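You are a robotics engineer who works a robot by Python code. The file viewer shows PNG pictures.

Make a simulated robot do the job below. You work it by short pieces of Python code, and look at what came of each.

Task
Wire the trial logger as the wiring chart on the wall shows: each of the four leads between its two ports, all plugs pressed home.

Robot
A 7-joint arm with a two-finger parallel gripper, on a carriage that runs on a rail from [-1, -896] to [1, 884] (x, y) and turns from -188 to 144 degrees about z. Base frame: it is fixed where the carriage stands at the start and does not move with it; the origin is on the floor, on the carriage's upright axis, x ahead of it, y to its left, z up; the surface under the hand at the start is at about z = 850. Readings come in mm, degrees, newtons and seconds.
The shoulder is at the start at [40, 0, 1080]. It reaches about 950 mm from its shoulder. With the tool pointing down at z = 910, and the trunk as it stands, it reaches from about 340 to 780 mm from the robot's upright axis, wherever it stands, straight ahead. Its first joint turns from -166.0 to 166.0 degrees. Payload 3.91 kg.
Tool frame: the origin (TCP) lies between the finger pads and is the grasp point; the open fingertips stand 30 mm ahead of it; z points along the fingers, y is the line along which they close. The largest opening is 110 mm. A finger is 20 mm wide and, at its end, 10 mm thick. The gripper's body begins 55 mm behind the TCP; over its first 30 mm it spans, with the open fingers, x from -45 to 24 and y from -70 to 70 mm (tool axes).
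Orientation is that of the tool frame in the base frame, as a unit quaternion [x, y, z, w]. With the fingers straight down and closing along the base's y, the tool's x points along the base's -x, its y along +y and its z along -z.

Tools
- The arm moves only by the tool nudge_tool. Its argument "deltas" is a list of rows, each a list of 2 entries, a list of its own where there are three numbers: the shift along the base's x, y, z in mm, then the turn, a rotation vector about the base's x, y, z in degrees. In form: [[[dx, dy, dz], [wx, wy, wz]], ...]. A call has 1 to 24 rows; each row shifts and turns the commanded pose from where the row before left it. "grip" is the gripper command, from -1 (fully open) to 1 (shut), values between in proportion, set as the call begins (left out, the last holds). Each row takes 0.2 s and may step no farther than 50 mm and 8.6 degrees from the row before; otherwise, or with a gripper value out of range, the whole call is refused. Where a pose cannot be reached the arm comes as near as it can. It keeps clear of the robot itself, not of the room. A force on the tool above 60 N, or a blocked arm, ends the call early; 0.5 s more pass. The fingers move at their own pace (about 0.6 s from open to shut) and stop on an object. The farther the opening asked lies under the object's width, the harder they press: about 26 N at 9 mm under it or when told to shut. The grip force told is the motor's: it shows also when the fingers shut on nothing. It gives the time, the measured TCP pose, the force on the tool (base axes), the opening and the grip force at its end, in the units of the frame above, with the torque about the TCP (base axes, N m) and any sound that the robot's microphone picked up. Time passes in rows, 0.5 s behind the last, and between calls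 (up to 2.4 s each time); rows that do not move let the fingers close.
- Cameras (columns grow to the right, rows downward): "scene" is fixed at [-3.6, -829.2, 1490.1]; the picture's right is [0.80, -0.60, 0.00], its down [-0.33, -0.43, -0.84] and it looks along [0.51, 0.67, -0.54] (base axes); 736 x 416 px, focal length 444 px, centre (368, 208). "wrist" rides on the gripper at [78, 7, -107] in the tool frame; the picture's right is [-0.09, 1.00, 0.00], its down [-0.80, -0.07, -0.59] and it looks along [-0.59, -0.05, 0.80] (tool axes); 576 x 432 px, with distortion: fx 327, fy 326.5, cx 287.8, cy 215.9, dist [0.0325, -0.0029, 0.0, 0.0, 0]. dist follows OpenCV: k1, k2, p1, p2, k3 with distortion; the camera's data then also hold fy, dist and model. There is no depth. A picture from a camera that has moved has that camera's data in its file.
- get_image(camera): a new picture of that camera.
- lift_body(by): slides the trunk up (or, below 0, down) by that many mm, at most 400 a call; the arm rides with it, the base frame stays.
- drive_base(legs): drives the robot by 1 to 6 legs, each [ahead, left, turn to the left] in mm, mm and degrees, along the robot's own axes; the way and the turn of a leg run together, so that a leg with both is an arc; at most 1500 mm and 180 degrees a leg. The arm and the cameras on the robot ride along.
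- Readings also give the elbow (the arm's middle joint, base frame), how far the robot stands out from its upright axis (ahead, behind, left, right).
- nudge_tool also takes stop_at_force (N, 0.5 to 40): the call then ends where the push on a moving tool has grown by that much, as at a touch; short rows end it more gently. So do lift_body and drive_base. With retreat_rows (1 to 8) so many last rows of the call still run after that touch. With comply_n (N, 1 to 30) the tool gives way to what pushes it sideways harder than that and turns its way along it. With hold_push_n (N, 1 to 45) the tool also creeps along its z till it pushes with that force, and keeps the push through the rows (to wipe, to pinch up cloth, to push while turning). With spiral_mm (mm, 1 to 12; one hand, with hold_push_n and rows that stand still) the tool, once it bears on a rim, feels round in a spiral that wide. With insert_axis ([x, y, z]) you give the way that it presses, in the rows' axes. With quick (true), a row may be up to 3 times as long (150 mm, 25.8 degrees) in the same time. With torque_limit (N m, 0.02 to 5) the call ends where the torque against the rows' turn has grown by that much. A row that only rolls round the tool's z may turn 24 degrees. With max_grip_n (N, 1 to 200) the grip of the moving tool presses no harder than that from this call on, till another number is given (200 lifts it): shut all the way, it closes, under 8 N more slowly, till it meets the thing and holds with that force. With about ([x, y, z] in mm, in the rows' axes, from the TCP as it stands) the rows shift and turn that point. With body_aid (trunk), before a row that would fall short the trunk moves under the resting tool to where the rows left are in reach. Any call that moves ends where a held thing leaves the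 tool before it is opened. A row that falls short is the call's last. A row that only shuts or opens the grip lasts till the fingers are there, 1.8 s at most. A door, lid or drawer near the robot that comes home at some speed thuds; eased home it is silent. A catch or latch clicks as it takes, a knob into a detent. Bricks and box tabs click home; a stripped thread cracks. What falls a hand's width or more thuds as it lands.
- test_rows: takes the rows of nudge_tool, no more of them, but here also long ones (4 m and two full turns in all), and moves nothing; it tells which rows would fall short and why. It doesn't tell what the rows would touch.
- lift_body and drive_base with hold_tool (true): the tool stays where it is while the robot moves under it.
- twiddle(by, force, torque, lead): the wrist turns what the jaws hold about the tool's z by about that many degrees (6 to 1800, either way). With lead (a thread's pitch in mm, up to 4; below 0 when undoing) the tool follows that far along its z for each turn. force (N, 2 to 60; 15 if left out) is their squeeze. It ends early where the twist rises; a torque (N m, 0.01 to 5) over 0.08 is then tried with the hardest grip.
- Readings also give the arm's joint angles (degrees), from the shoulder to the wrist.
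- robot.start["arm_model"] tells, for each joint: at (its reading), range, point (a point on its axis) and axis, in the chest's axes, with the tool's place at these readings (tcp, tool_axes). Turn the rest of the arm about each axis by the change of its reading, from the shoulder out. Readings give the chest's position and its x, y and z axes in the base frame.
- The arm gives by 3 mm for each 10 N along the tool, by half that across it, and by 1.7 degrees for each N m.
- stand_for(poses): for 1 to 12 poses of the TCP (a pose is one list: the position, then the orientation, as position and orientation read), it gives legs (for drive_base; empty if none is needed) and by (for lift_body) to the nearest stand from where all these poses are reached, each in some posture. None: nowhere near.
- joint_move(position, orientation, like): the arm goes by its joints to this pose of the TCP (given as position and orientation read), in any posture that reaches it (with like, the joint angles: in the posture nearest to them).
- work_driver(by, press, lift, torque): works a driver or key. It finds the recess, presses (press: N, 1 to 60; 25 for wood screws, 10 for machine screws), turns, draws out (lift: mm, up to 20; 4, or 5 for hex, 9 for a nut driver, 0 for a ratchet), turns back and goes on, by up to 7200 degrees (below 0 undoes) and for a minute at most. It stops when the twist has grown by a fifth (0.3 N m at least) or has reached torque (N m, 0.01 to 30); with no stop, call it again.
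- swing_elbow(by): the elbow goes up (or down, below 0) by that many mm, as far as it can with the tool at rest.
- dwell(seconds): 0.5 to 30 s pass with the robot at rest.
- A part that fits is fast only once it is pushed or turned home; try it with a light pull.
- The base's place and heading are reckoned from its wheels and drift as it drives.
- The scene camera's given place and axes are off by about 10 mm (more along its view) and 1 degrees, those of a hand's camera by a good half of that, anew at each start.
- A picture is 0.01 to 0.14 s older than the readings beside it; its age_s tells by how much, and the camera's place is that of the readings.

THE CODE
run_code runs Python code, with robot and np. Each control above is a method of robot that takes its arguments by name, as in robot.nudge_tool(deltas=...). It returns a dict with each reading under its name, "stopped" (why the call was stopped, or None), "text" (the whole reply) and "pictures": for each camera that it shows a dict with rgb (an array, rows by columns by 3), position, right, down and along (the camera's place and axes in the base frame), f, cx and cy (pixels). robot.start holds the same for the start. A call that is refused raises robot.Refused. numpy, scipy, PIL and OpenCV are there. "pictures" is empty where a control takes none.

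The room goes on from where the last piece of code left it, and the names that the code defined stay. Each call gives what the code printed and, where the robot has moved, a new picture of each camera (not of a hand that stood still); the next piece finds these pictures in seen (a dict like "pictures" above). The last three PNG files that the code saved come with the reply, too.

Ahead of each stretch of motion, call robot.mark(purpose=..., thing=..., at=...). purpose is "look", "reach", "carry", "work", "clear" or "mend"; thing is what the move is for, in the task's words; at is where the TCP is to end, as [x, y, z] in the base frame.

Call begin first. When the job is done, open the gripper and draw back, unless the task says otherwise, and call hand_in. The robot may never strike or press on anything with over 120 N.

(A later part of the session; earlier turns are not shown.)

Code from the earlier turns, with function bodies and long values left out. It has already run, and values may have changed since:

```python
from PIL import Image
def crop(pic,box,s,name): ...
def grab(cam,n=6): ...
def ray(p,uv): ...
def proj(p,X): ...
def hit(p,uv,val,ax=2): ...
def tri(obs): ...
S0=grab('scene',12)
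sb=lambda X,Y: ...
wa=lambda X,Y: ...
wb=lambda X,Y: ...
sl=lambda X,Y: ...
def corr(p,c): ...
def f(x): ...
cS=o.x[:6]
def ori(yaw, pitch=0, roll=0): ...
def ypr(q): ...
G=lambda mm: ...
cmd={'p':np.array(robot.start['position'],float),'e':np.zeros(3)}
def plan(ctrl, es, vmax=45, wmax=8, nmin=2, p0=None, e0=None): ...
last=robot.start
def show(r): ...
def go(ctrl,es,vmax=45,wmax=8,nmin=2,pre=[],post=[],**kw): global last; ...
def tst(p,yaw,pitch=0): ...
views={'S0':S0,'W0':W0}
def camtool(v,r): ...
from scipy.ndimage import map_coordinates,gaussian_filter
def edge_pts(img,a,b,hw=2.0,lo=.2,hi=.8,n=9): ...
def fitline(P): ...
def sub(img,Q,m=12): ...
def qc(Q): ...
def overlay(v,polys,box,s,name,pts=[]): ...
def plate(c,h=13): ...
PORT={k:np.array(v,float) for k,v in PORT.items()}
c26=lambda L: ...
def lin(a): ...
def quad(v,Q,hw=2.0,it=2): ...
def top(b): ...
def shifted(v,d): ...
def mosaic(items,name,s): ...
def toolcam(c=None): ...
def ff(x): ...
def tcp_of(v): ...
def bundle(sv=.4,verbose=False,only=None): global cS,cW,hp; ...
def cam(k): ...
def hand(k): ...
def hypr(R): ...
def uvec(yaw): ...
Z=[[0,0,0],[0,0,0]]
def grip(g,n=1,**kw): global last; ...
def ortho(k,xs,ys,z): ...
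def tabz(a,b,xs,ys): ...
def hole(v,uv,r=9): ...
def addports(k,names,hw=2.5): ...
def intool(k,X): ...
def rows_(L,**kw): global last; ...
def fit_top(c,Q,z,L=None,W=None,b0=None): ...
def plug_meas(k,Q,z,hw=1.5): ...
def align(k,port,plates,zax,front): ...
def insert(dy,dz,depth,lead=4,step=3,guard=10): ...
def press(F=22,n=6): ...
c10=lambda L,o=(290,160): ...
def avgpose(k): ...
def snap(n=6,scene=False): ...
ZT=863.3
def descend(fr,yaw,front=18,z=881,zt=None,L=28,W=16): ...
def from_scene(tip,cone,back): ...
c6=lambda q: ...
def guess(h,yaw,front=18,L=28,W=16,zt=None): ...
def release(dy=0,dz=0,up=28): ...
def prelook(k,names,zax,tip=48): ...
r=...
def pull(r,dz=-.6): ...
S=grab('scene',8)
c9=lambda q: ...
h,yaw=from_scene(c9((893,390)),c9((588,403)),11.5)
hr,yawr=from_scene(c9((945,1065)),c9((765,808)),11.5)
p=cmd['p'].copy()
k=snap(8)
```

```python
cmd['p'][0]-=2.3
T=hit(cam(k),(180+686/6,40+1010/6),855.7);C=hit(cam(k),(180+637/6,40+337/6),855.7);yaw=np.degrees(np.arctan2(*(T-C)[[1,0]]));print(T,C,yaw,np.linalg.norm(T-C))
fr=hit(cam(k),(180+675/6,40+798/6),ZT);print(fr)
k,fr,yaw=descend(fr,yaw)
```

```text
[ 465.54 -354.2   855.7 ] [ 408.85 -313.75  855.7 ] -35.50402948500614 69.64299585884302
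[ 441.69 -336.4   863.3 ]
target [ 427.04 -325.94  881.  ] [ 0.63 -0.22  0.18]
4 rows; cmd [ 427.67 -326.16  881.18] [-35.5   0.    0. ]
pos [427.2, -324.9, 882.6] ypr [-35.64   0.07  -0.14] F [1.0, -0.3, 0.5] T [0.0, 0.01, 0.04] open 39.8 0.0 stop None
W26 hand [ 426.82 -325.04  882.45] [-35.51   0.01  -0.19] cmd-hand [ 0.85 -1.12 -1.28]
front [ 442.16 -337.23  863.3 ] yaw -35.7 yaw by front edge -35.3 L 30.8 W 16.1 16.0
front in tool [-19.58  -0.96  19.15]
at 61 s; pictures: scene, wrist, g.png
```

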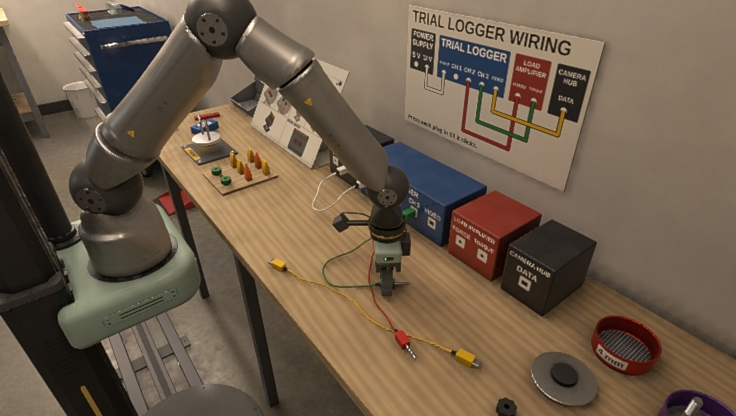

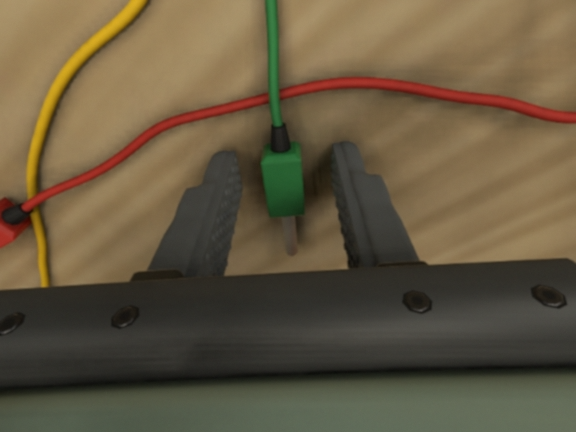

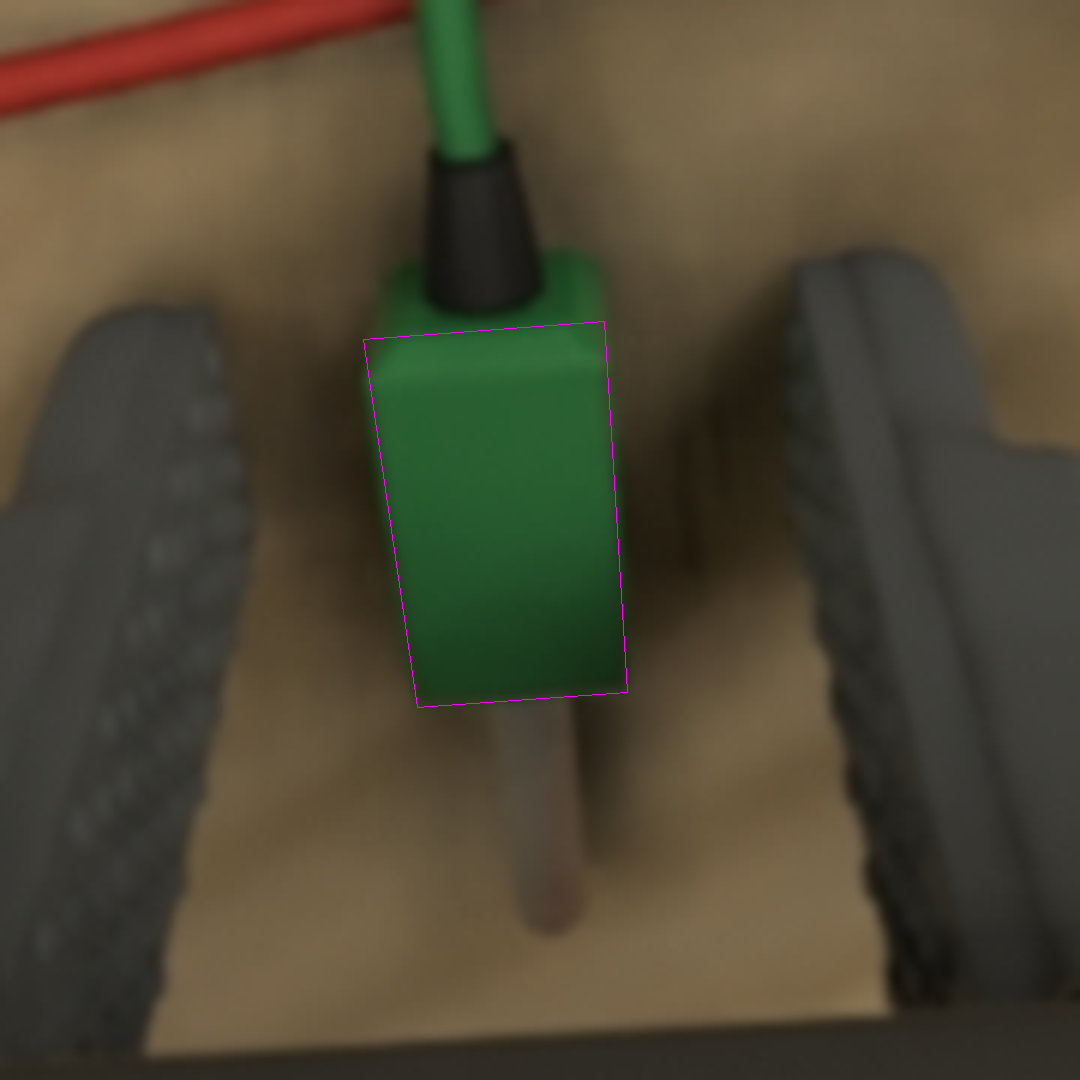

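```python
grip(1)
kg=snap();zg=(hand(kg)[0][2]+hand(k)[0][2]+cmd['p'][2])/3;print('grasp z',zg)
robot.mark(purpose='carry',thing='green lead, right plug to TORQUE',at=[549,-419,925])
tgt=np.array([549,PORT['TORQUE'][1],zg+43.5]);p=cmd['p'].copy();off=np.array([0,-.5,-.3])
go([p+[5,-3,55],(490,-418,935),tgt+off],[-35,-10,-.1],vmax=38,post=[Z])
k=snap(8,True)
prelook(k,['TORQUE','FORCE'],zg-857,49)
```

```text
pos [427.4, -324.8, 882.4] ypr [-35.53   0.07  -0.14] F [0.3, 1.0, -0.1] T [0.01, 0.0, 0.01] open 14.9 26.3 stop None
W27 hand [ 427.02 -324.96  882.26] [-35.51  -0.    -0.21] cmd-hand [ 0.65 -1.2  -1.09]
grasp z 881.9645369218238
8 rows; cmd [ 549.   -419.26  925.16] [-0.1  0.   0. ]
pos [549.7, -418.9, 925.9] ypr [-0.11  0.11 -0.11] F [0.6, 0.3, -0.9] T [0.02, 0.01, 0.02] open 14.9 25.6 stop None
W28 hand [ 549.38 -418.76  925.76] [-0.09  0.07 -0.16] cmd-hand [-0.38 -0.49 -0.6 ]
port in tool (kinematic) [-54.46   0.17  25.05]
hole px [295.09 262.64] pred [294.94 262.07] in tool [-54.46   0.24  24.61] zax 24.964536921823765
at 64 s; pictures: scene, wrist, g.png
```

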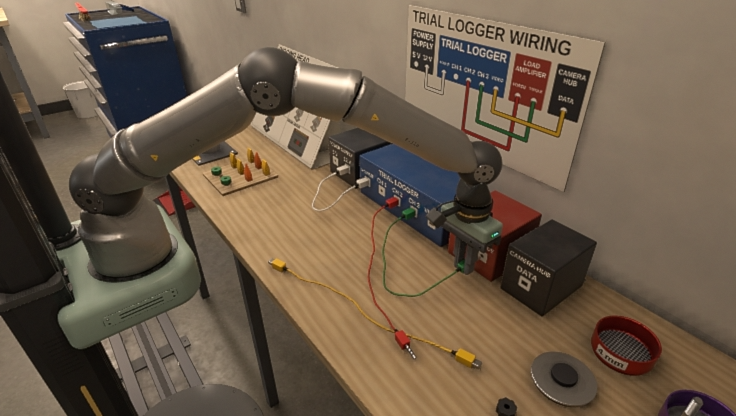

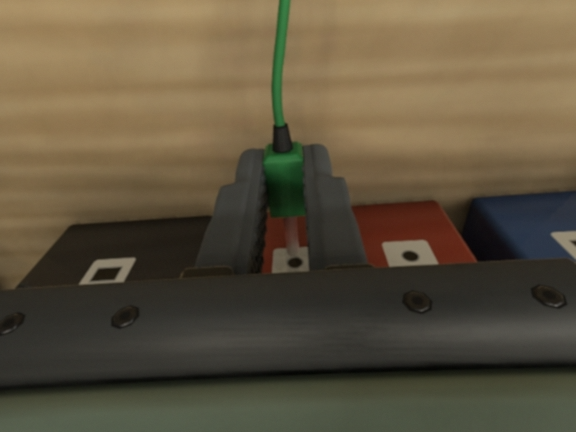

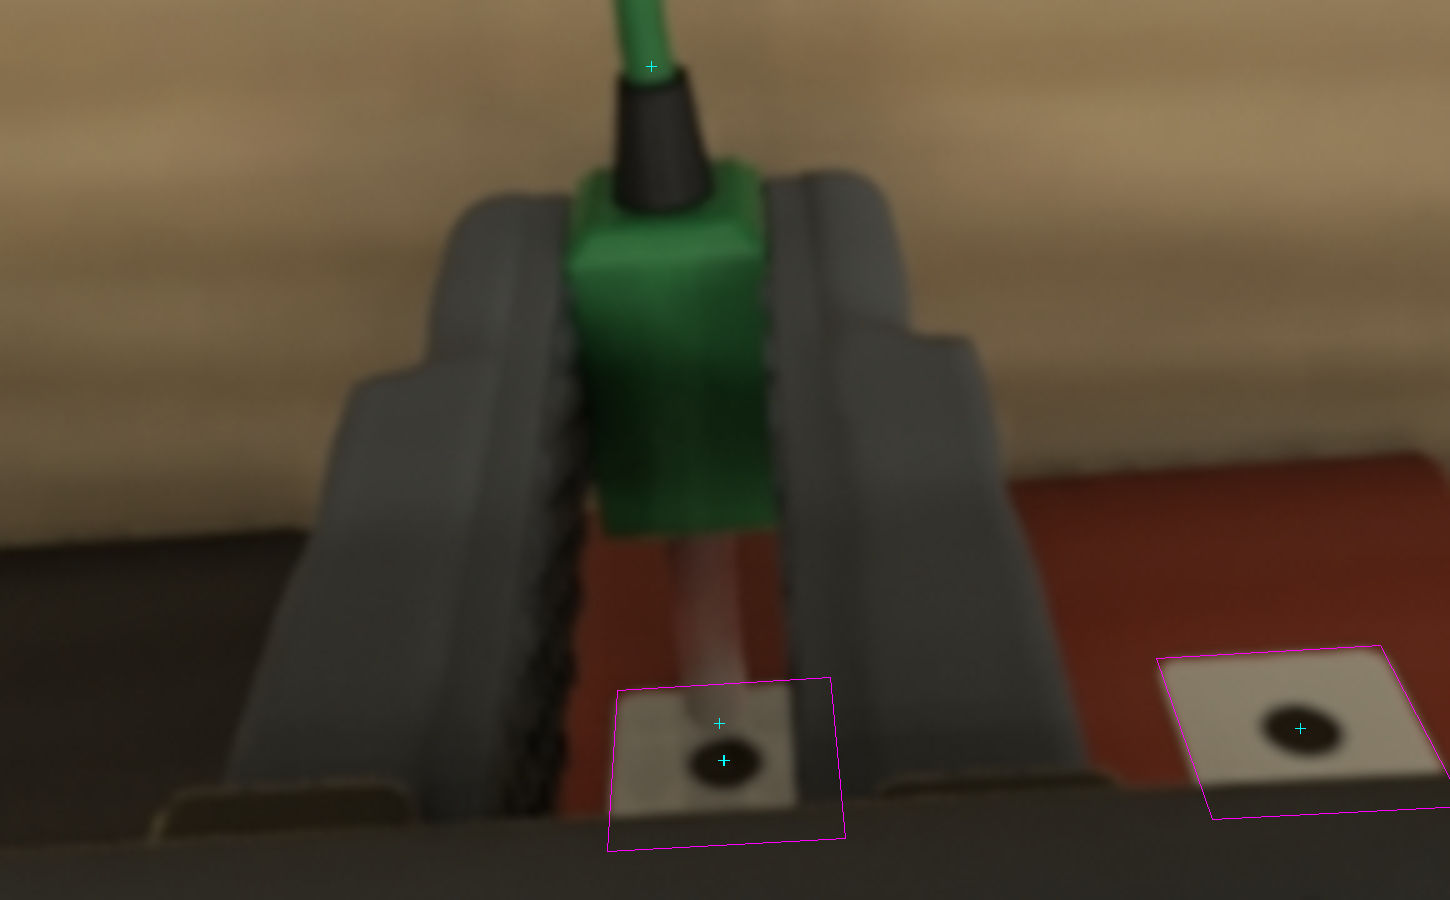

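```python
robot.mark(purpose='work',thing='green lead, right plug into TORQUE',at=[586,-419,925])
r=rows_([[2.5,.4,0],[2.5,0,0],[2.5,0,0],[3,0,0]]+[[4,0,0]]*5+[[2,0,0]],stop_at_force=12)
if r['position'][0]>570 and abs(r['wrist_force'][1])<6 and abs(r['wrist_force'][2])<6:
    r=press(n=7)
k=snap()
crop(views[k],(200,100,380,280),6,'g.png')
```

```text
pos [577.1, -418.9, 925.9] ypr [0.11 0.34 0.11] F [-2.8, 2.0, -0.4] T [0.05, 0.05, 0.05] open 14.9 25.7 stop stopped in row 10: the force on the tool changed by as much as was asked; the commanded pose now lies on the row's line, as far along as the tool got
["stopped in row 10: the force on the tool changed by as much as was asked; the commanded pose now lies on the row's line, as far along as the tool got"]
pos [586.4, -417.8, 926.0] ypr [-0.34  1.03  0.11] F [-20.9, 6.2, 2.6] T [0.12, 0.29, 0.11] open 15.0 25.8 stop None
['mean force: [-11.59, 4.03, 1.07]', 'heard: snap']
W29 hand [ 585.59 -417.98  925.92] [-0.18  0.85  0.1 ] cmd-hand [-4.09 -0.88 -0.76]
at 68 s; pictures: scene, wrist, g.png
```

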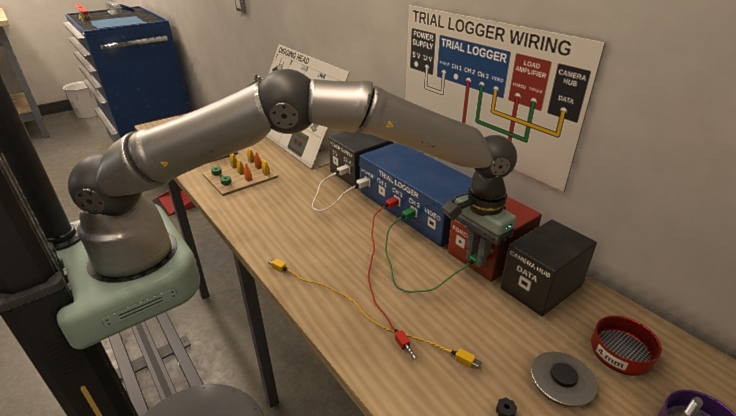

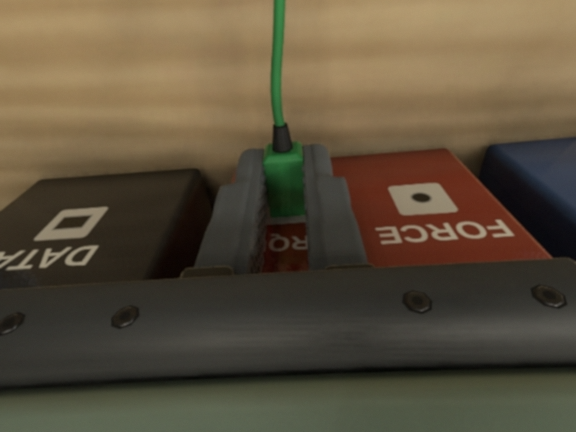

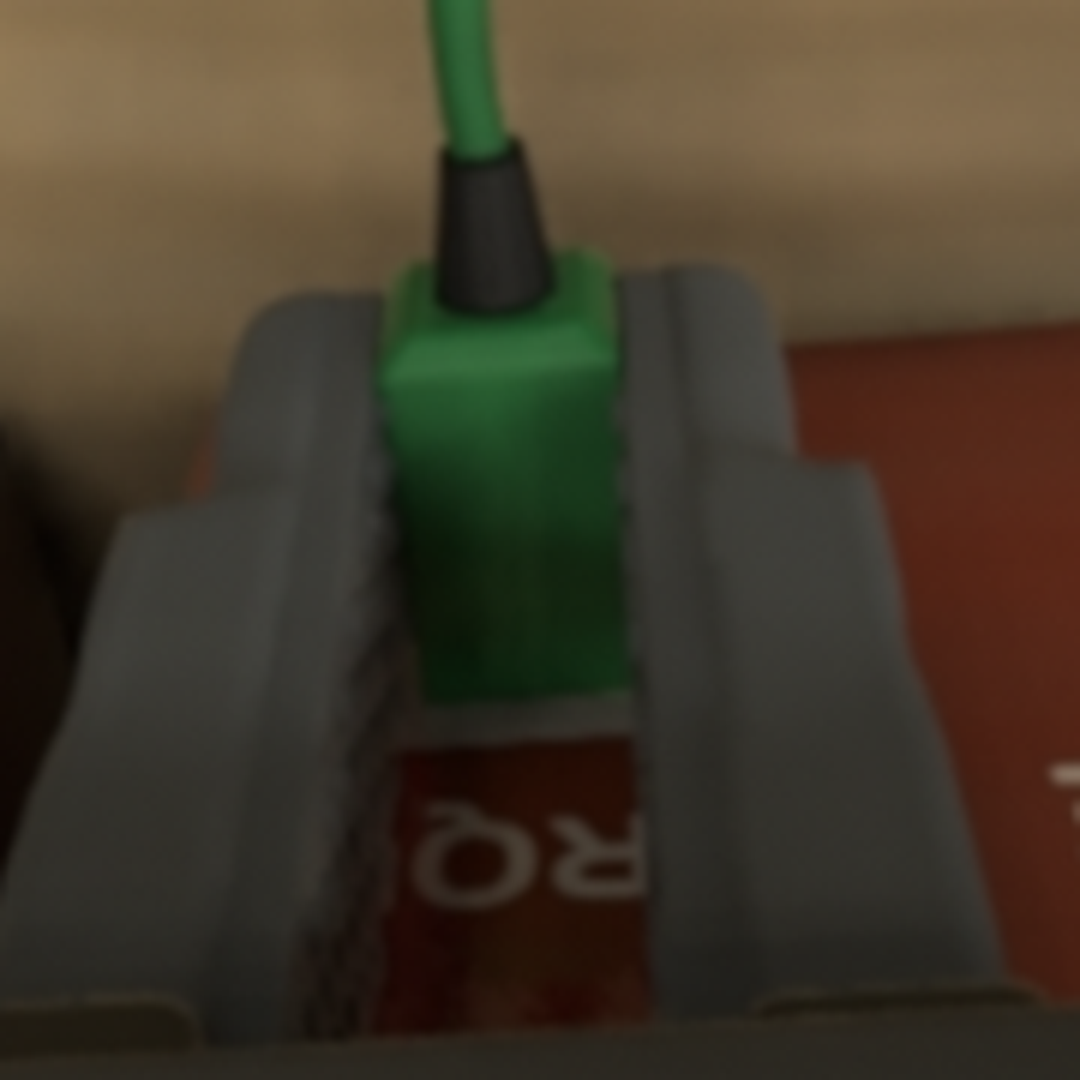

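```python
addports(k,['FORCE','DATA'],3)
q=pull(last,dz=0)
bundle(sv=.5,only=['VIDEO','FORCE','TORQUE','DATA'])
if q['wrist_force'][0]>2 and q['position'][0]>584:
    release()
    h,yaw=hr,yawr
    robot.mark(purpose='reach',thing='red lead, right plug',at=[round(h[0]),round(h[1]),881])
    p=cmd['p'].copy()
    go([p+[-8,0,65],(470,-440,990),(h[0],h[1],975),(h[0],h[1],925)],[0,yaw/2,yaw,yaw])
    k=snap(8)
    overlay(views[k],[guess(h,yaw)],(180,40,380,220),6,'g.png')
```

```text
pos [585.6, -418.3, 925.5] ypr [-0.23 -0.23  0.  ] F [4.2, 1.1, -2.2] T [0.02, 0.02, 0.03] open 14.9 26.6 stop None
['mean force: [3.96, 0.94, -1.33]']
moved back 0.8
cost 53.7 n 383 cW [ 0.69  2.58 10.47 -0.26 -0.   -0.26] hp 12.02
VIDEO [ 603.86 -271.    900.79]
FORCE [ 603.73 -358.24  900.9 ]
TORQUE [ 603.63 -418.26  900.9 ]
DATA [ 603.52 -521.48  900.83]
W3 [-0.97 -0.78 -0.08 -0.01  0.01  0.01]
W5 [ 0.26 -0.32 -0.6  -0.    0.   -0.01]
W9 [-0.25  0.27  0.37 -0.   -0.    0.01]
pos [585.4, -418.7, 925.6] ypr [-0.23 -0.11  0.  ] F [0.3, -0.2, 0.2] T [0.0, -0.01, -0.02] open 39.9 0.2 stop None
['mean force: [0.01, 0.31, 0.32]']
15 rows; cmd [ 358.43 -450.39  925.  ] [-101.3    0.     0. ]
pos [355.6, -450.3, 925.6] ypr [-101.45   -0.09   -0.07] F [0.1, 0.3, -0.3] T [-0.02, -0.01, -0.03] open 39.9 0.0 stop None
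W30 hand [ 355.1  -450.45  925.28] [-101.31   -0.04   -0.  ] cmd-hand [ 3.32  0.07 -0.28]
at 74 s; pictures: scene, wrist, g.png
```

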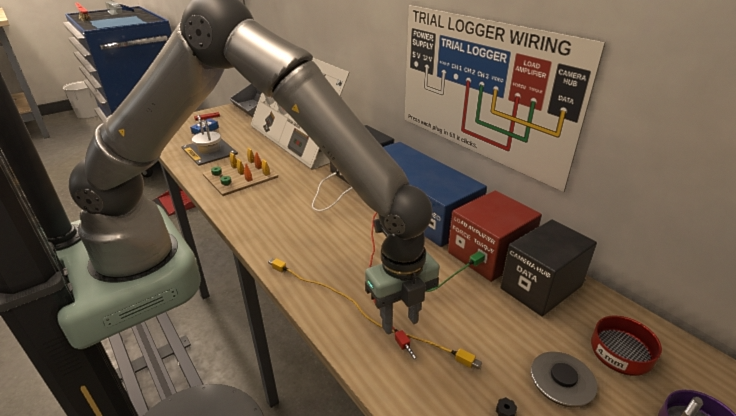

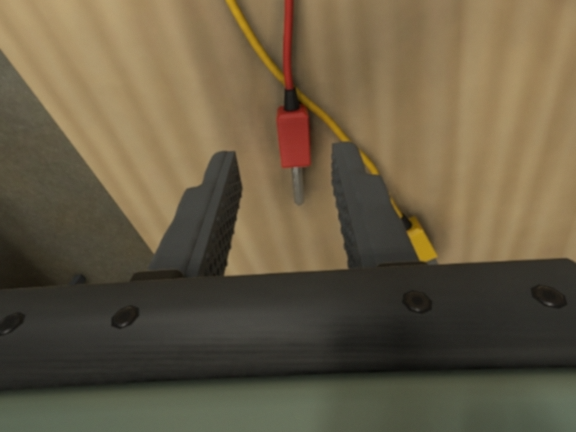

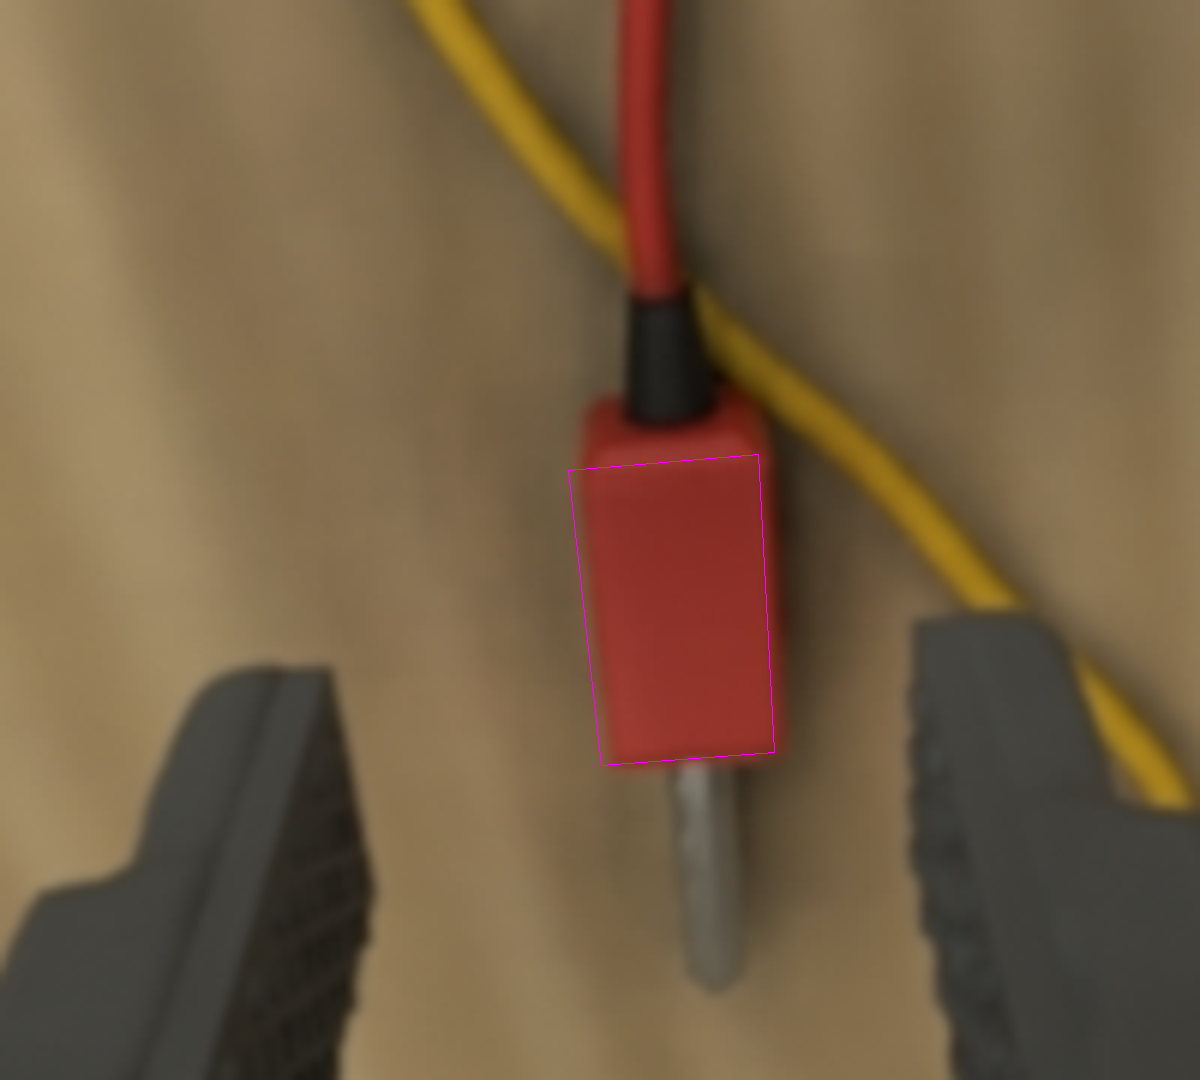

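```python
cmd['p'][0]-=2.0
T=hit(cam(k),(180+716/6,40+983/6),855.7);C=hit(cam(k),(180+659/6,40+292/6),855.7);yaw=np.degrees(np.arctan2(*(T-C)[[1,0]]));print(T,C,yaw,np.linalg.norm(T-C))
fr=hit(cam(k),(180+697/6,40+768/6),ZT);print(fr)
u=uvec(yaw);l=uvec(yaw+90)
for q_ in[(720,335),(800,408),(870,465),(930,530),(990,597),(1110,715)]:
    P=hit(cam(k),(180+q_[0]/6,40+q_[1]/6),849.5);print('behind front %.1f, side %.1f'%(-(P-fr)@u,(P-fr)@l))
# height of the yellow cable there, from two views
def ycurve(kk):
    im=views[kk]['rgb'].astype(int);m=(im[...,0]>120)&(im[...,2]<.35*im[...,0])&(im[...,1]>.6*im[...,0])
    ys,xs=np.nonzero(m);return np.c_[xs+.5,ys+.5]
from scipy.spatial import cKDTree
A=ycurve('W30');B=ycurve('W25')
for z in(847,848,849,850,851,852,853):
    PA=np.array([hit(cam('W30'),a,z) for a in A[::2]]);PB=np.array([hit(cam('W25'),a,z) for a in B])
    sel=(PA[:,1]<-435)&(PA[:,1]>-480);print(z,cKDTree(PB).query(PA[sel])[0].mean().round(2),end=' | ')
```

```text
[ 349.72 -498.18  855.7 ] [ 363.25 -429.35  855.7 ] -101.12482452772846 70.14860313459758
[ 355.48 -469.15  863.3 ]
behind front 34.8, side 4.8
behind front 27.8, side 11.5
behind front 22.0, side 17.6
behind front 15.4, side 23.1
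behind front 8.3, side 28.7
behind front -5.2, side 40.7
847 0.39 | 848 0.33 | 849 0.31 | 850 0.31 | 851 0.33 | 852 0.33 | 853 0.36 |
at 74 s; pictures: none, as the robot has not moved
```

```python
tgt=fr-17.5*uvec(yaw);tgt[2]=883.2
p,R=hand(k);off=.5*(cmd['p']-p);off[2]=-.3;print(tgt,off)
go([tgt+off+[0,0,20],tgt+off],[[yaw,0,0]],vmax=17,grip=G(30))
k=snap()
print('front in tool',intool(k,fr))
crop(views[k],(200,100,380,280),6,'g.png')
```

```text
[ 358.86 -451.97  883.2 ] [ 0.66  0.03 -0.3 ]
4 rows; cmd [ 359.52 -451.94  882.9 ] [-101.12    0.      0.  ]
pos [360.3, -451.0, 883.4] ypr [-101.45   -0.09   -0.07] F [-0.2, 0.9, 0.1] T [-0.01, 0.0, -0.01] open 29.9 0.1 stop None
W31 hand [ 359.87 -450.85  883.39] [-101.33    0.01   -0.03] cmd-hand [-0.35 -1.09 -0.49]
front in tool [-18.81  -0.7   20.09]
at 75 s; pictures: scene, wrist, g.png
```

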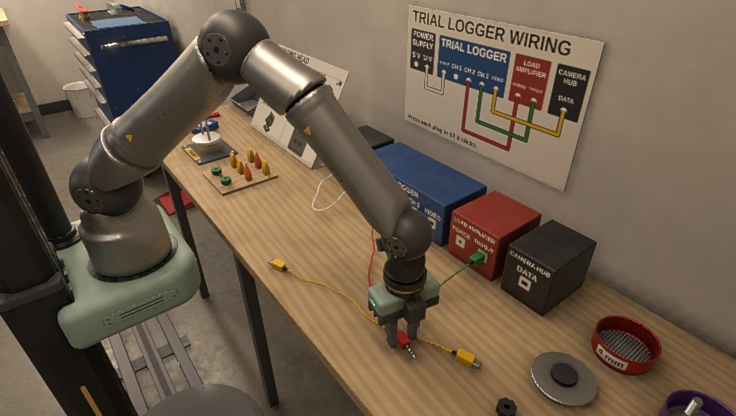

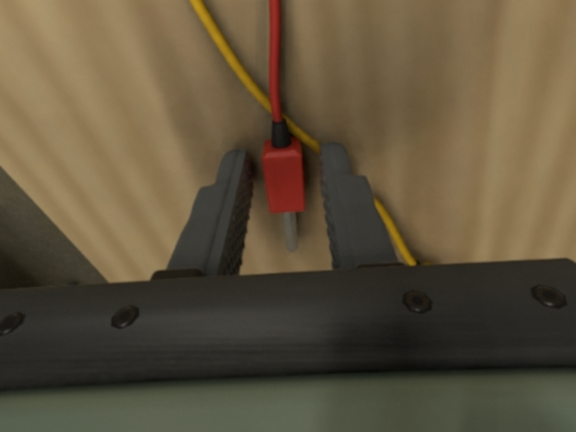

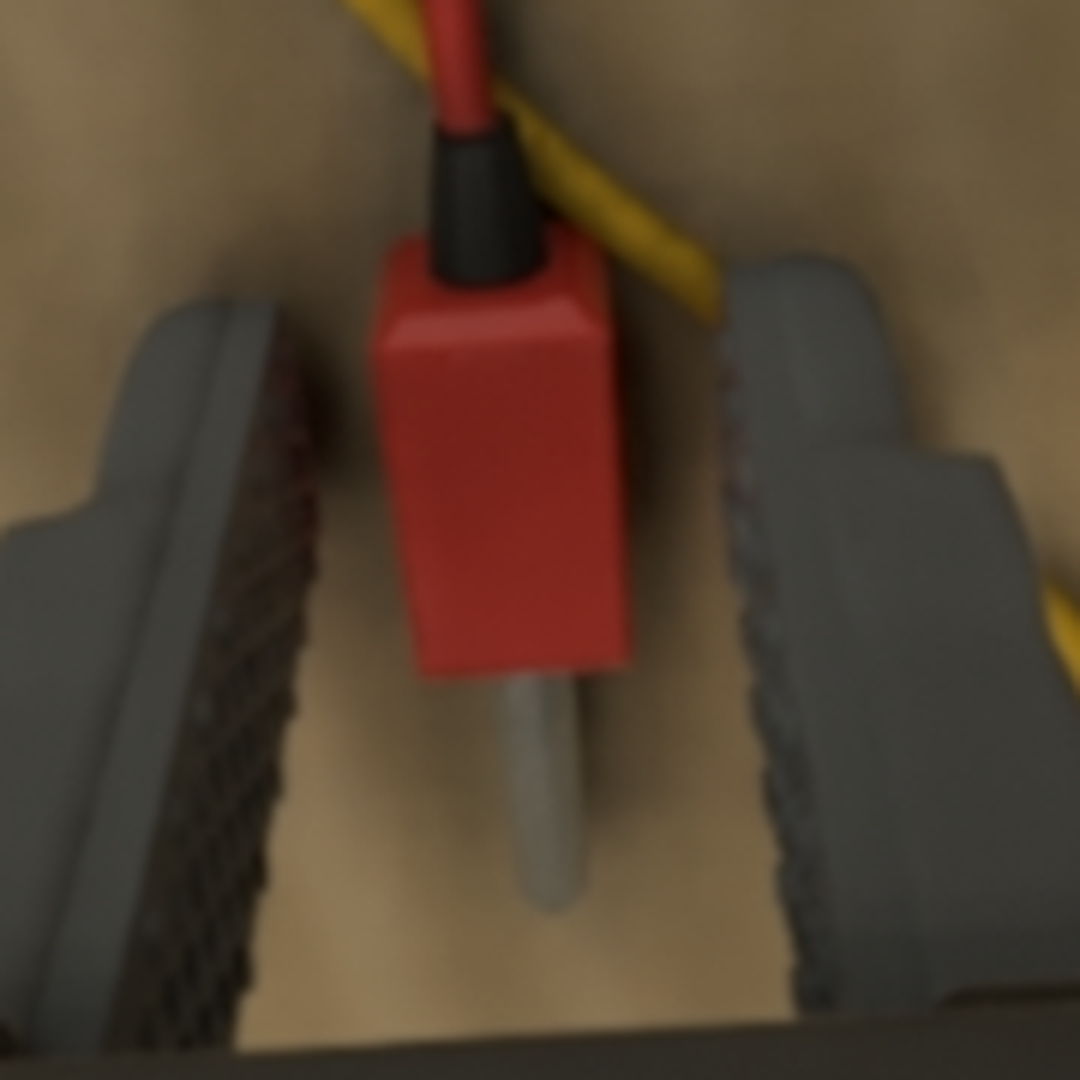

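```python
grip(1)
kg=snap();zg=(hand(kg)[0][2]+hand(k)[0][2]+cmd['p'][2])/3;print('grasp z',zg)
mosaic([(views[k],(240,90,330,260)),(views[kg],(240,90,330,260))],'g.png',6)
```

```text
pos [360.2, -450.8, 883.5] ypr [-101.45   -0.09   -0.07] F [0.0, 0.5, 0.2] T [0.03, 0.06, 0.0] open 14.8 26.1 stop None
W32 hand [ 359.77 -450.65  883.45] [-101.33    0.01   -0.04] cmd-hand [-0.25 -1.29 -0.55]
grasp z 883.2463983324361
at 76 s; pictures: scene, wrist, g.png
```

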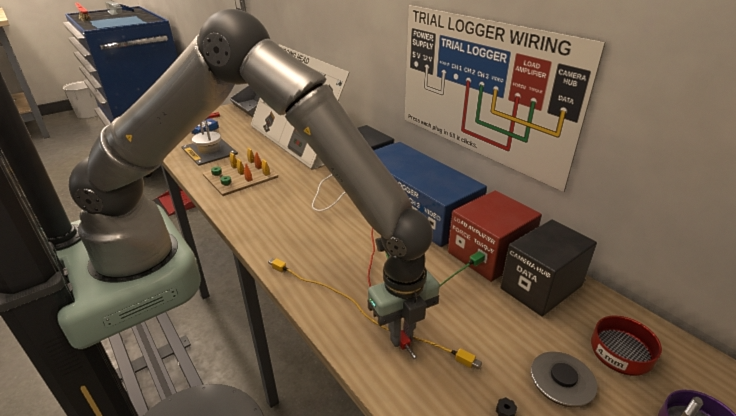

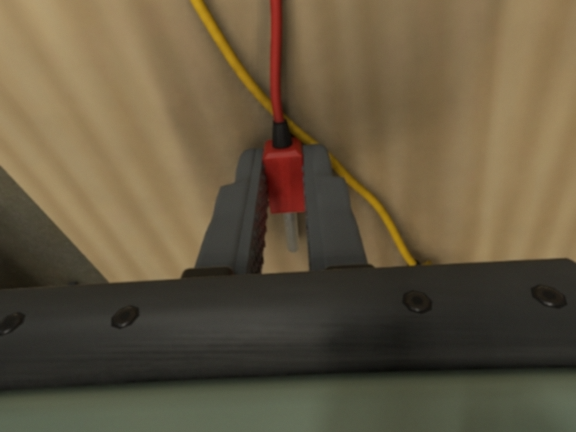

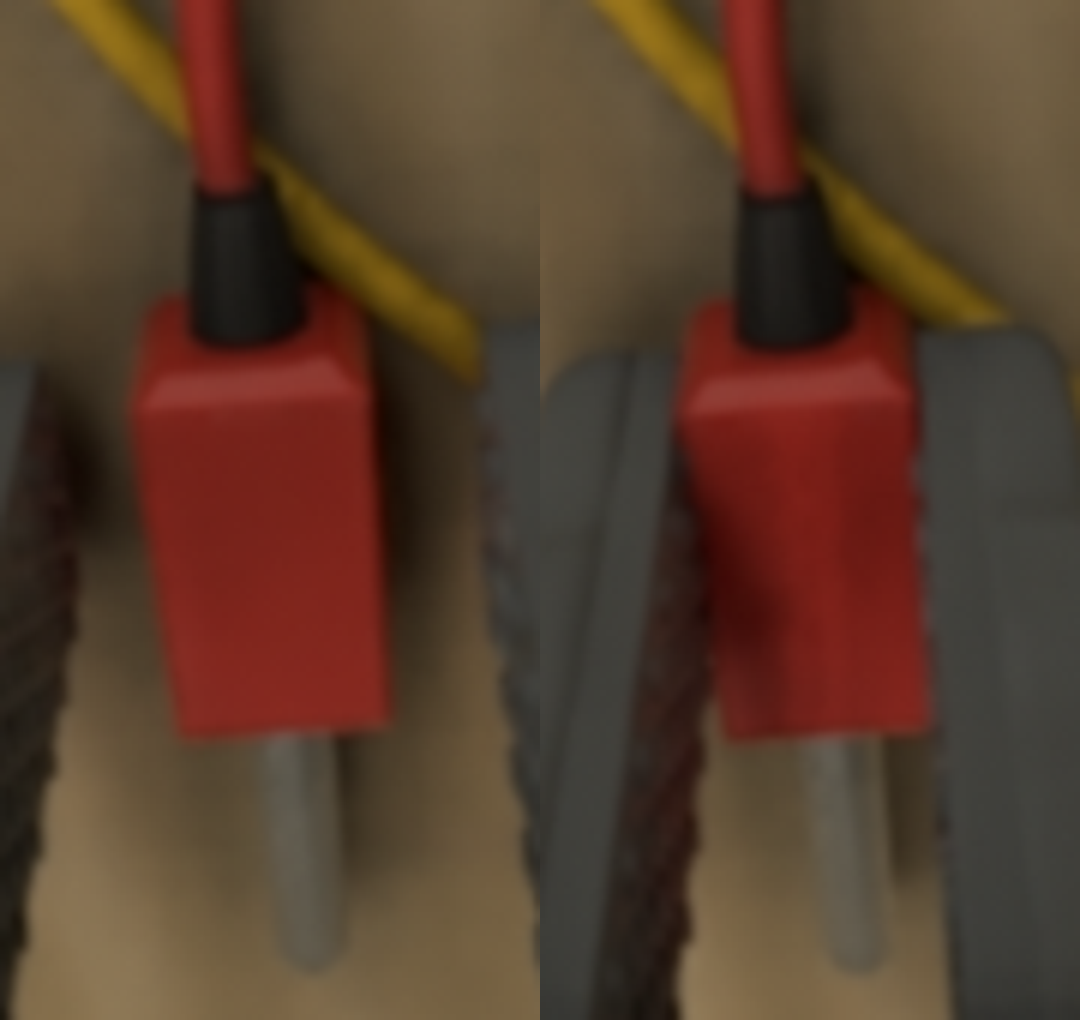

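```python
robot.mark(purpose='carry',thing='red lead, right plug to FORCE',at=[549,-358,927])
tgt=np.array([549,PORT['FORCE'][1],zg+43.9]);p=cmd['p'].copy();off=np.array([0,-.5,-.3])
go([p+[0,3,75],(430,-380,965),(505,-357,945),tgt+off],[-98,-45,-5,-.1],post=[Z])
k=snap(8,True)
prelook(k,['FORCE'],zg-856.8,48.8)
```

```text
16 rows; cmd [ 549.   -358.74  926.85] [-0.1  0.   0. ]
pos [550.2, -358.2, 925.3] ypr [-0.46  0.11 -0.  ] F [1.1, -0.5, -0.7] T [0.0, -0.02, 0.02] open 14.8 26.3 stop None
W33 hand [ 549.55 -358.26  925.01] [-0.36  0.13 -0.03] cmd-hand [-0.55 -0.47  1.84]
port in tool (kinematic) [-54.24   0.38  23.99]
hole px [295.78 262.88] pred [295.34 263.15] in tool [-54.24   0.61  24.17] zax 26.44639833243616
at 79 s; pictures: scene, wrist, g.png
```

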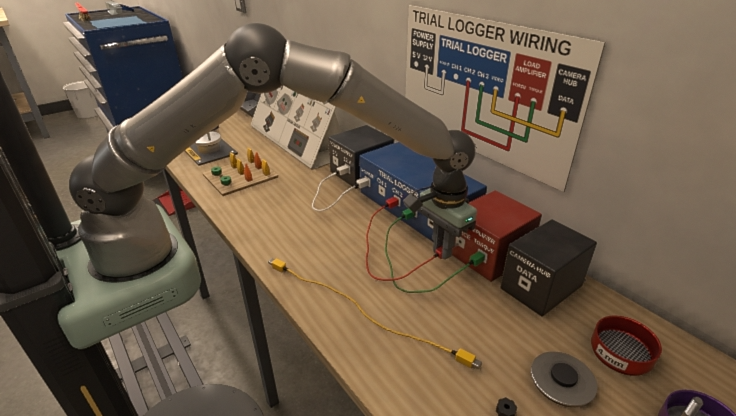

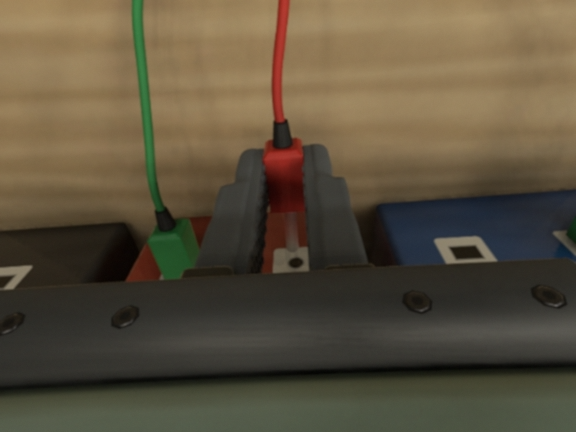

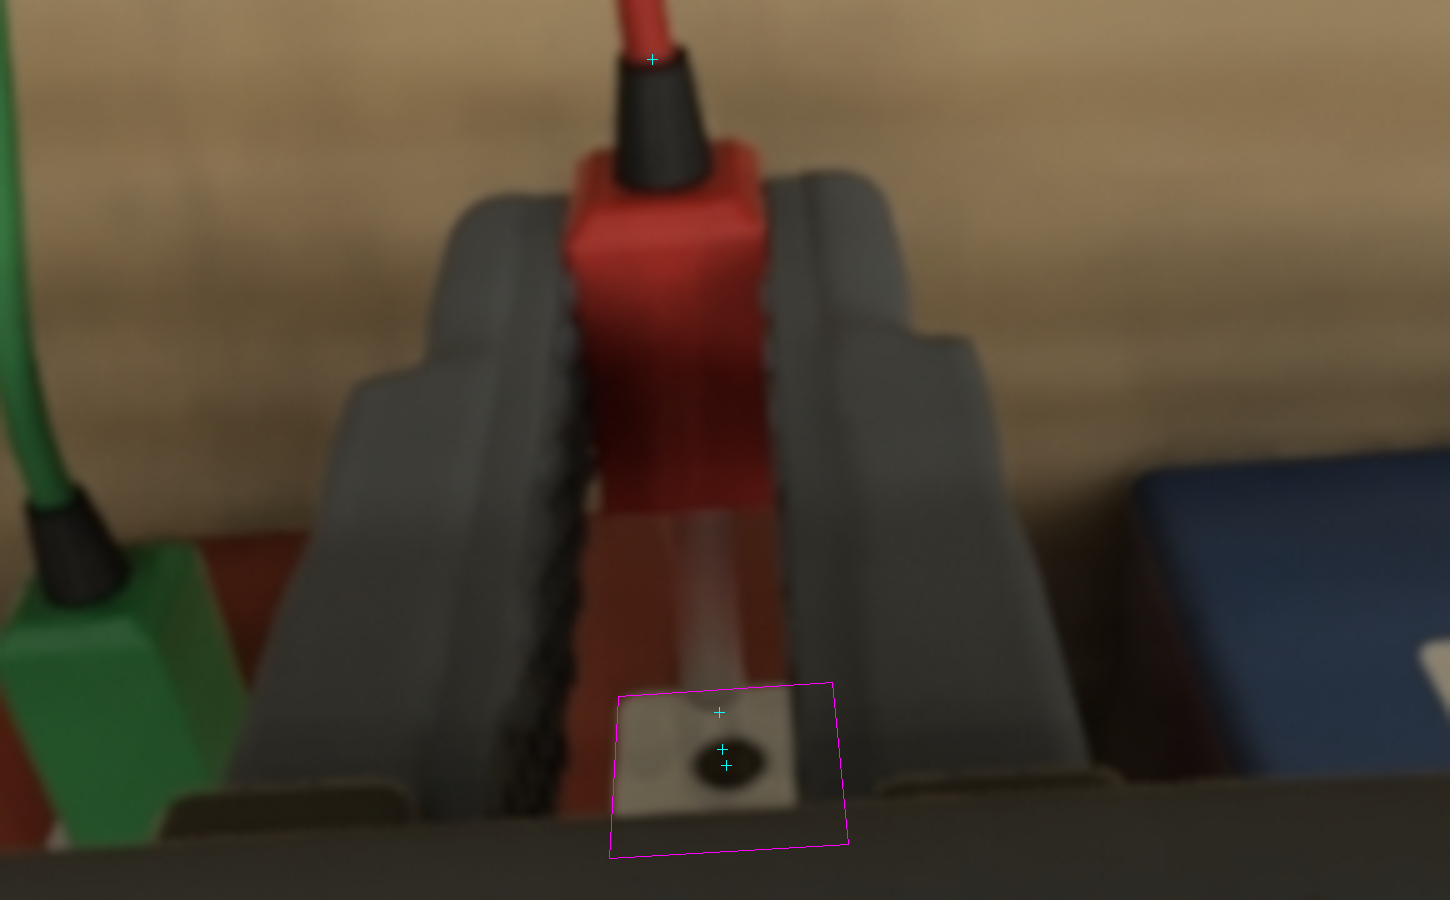

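```python
robot.mark(purpose='work',thing='red lead, right plug into FORCE',at=[586,-358,927])
r=rows_([[1,.8,2.3],[2,0,0],[2.5,0,0],[2.5,0,0],[3,0,0]]+[[4,0,0]]*5,stop_at_force=12)
if r['position'][0]>570 and abs(r['wrist_force'][1])<6 and abs(r['wrist_force'][2])<6:
    r=press(n=7)
k=snap()
crop(views[k],(200,100,380,280),6,'g.png')
```

```text
pos [576.4, -358.2, 927.8] ypr [-0.11  0.8   0.11] F [-10.6, 1.3, -0.3] T [0.03, 0.28, 0.02] open 14.8 26.6 stop None
pos [587.9, -358.3, 928.5] ypr [-0.11  0.8   0.23] F [-15.0, 1.5, -2.5] T [0.0, 0.3, 0.07] open 14.8 25.3 stop None
['mean force: [-11.72, 1.78, -1.72]', 'heard: snap']
W34 hand [ 587.42 -358.22  928.32] [0.02 1.   0.23] cmd-hand [-7.42  0.28  0.83]
at 83 s; pictures: scene, wrist, g.png
```

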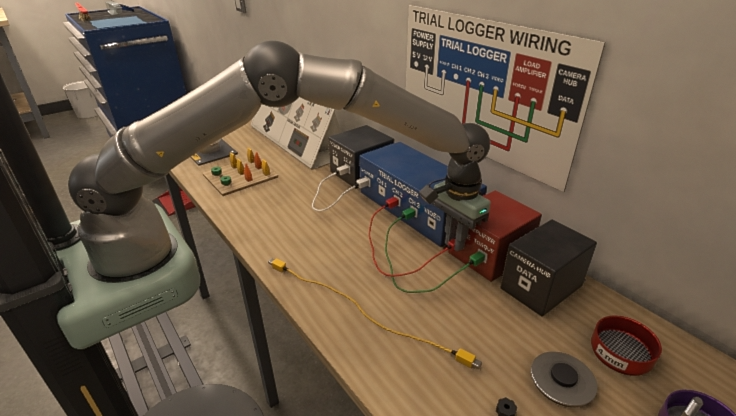

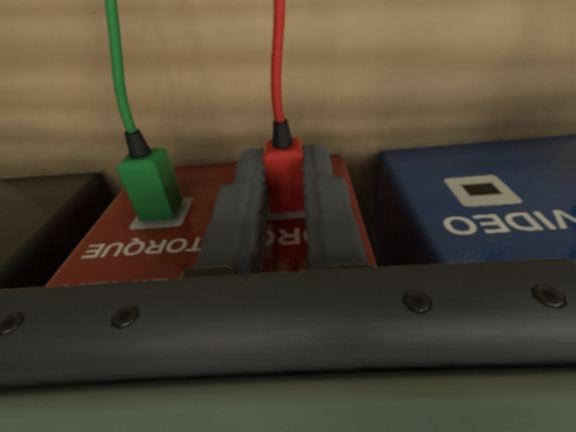

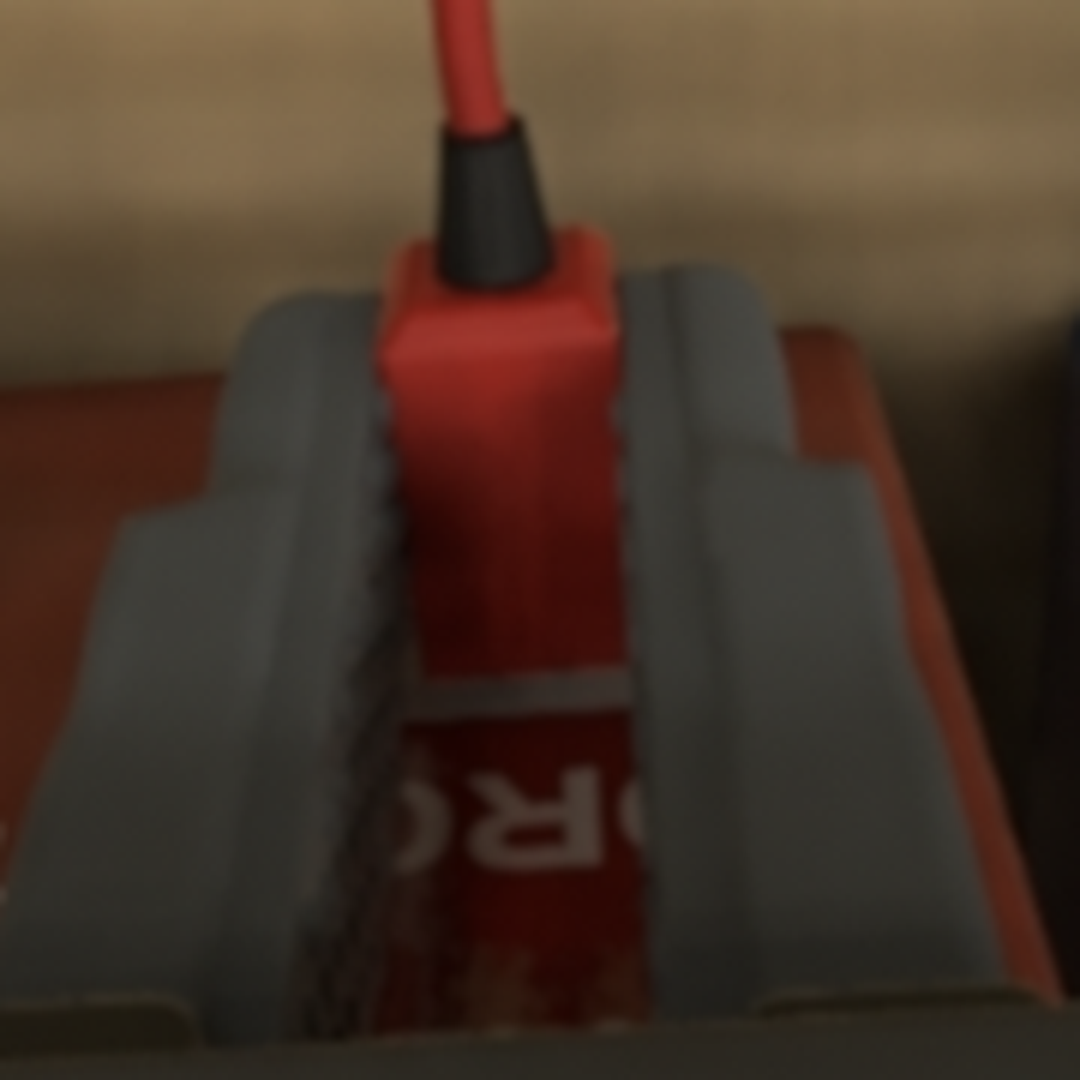

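```python
addports(k,['VIDEO'],3)
q=pull(last,dz=-.6)
def rect(k,n,half=18,res=.08):
    c=PORT[n];ys=np.arange(half,-half,-res);zs=np.arange(half,-half,-res);Y,Zz=np.meshgrid(ys,zs)
    P=np.stack([np.full(Y.shape,c[0]),c[1]+Y,c[2]+Zz],-1);uv=proj(cam(k),P)
    return np.clip(np.stack([map_coordinates(views[k]['rgb'][...,j].astype(float),[uv[...,1]-.5,uv[...,0]-.5],order=3) for j in range(3)],-1),0,255).astype(np.uint8)
Image.fromarray(np.hstack([rect('W34','VIDEO'),rect('W24','VIDEO'),rect('W29','DATA')])).save('ports.png')
S=grab('scene',10);s=corr(S0,cS)
mosaic([(S,(262,250,297,280)),(S,(448,342,488,376))],'a.png',19)
```

```text
pos [587.5, -358.2, 928.0] ypr [-0.11  0.11 -0.  ] F [0.1, 0.1, -3.0] T [-0.02, 0.12, 0.01] open 14.8 26.8 stop None
['mean force: [-0.11, -0.32, -3.37]']
moved back 0.4
at 84 s; pictures: scene, wrist, ports.png, a.png
```

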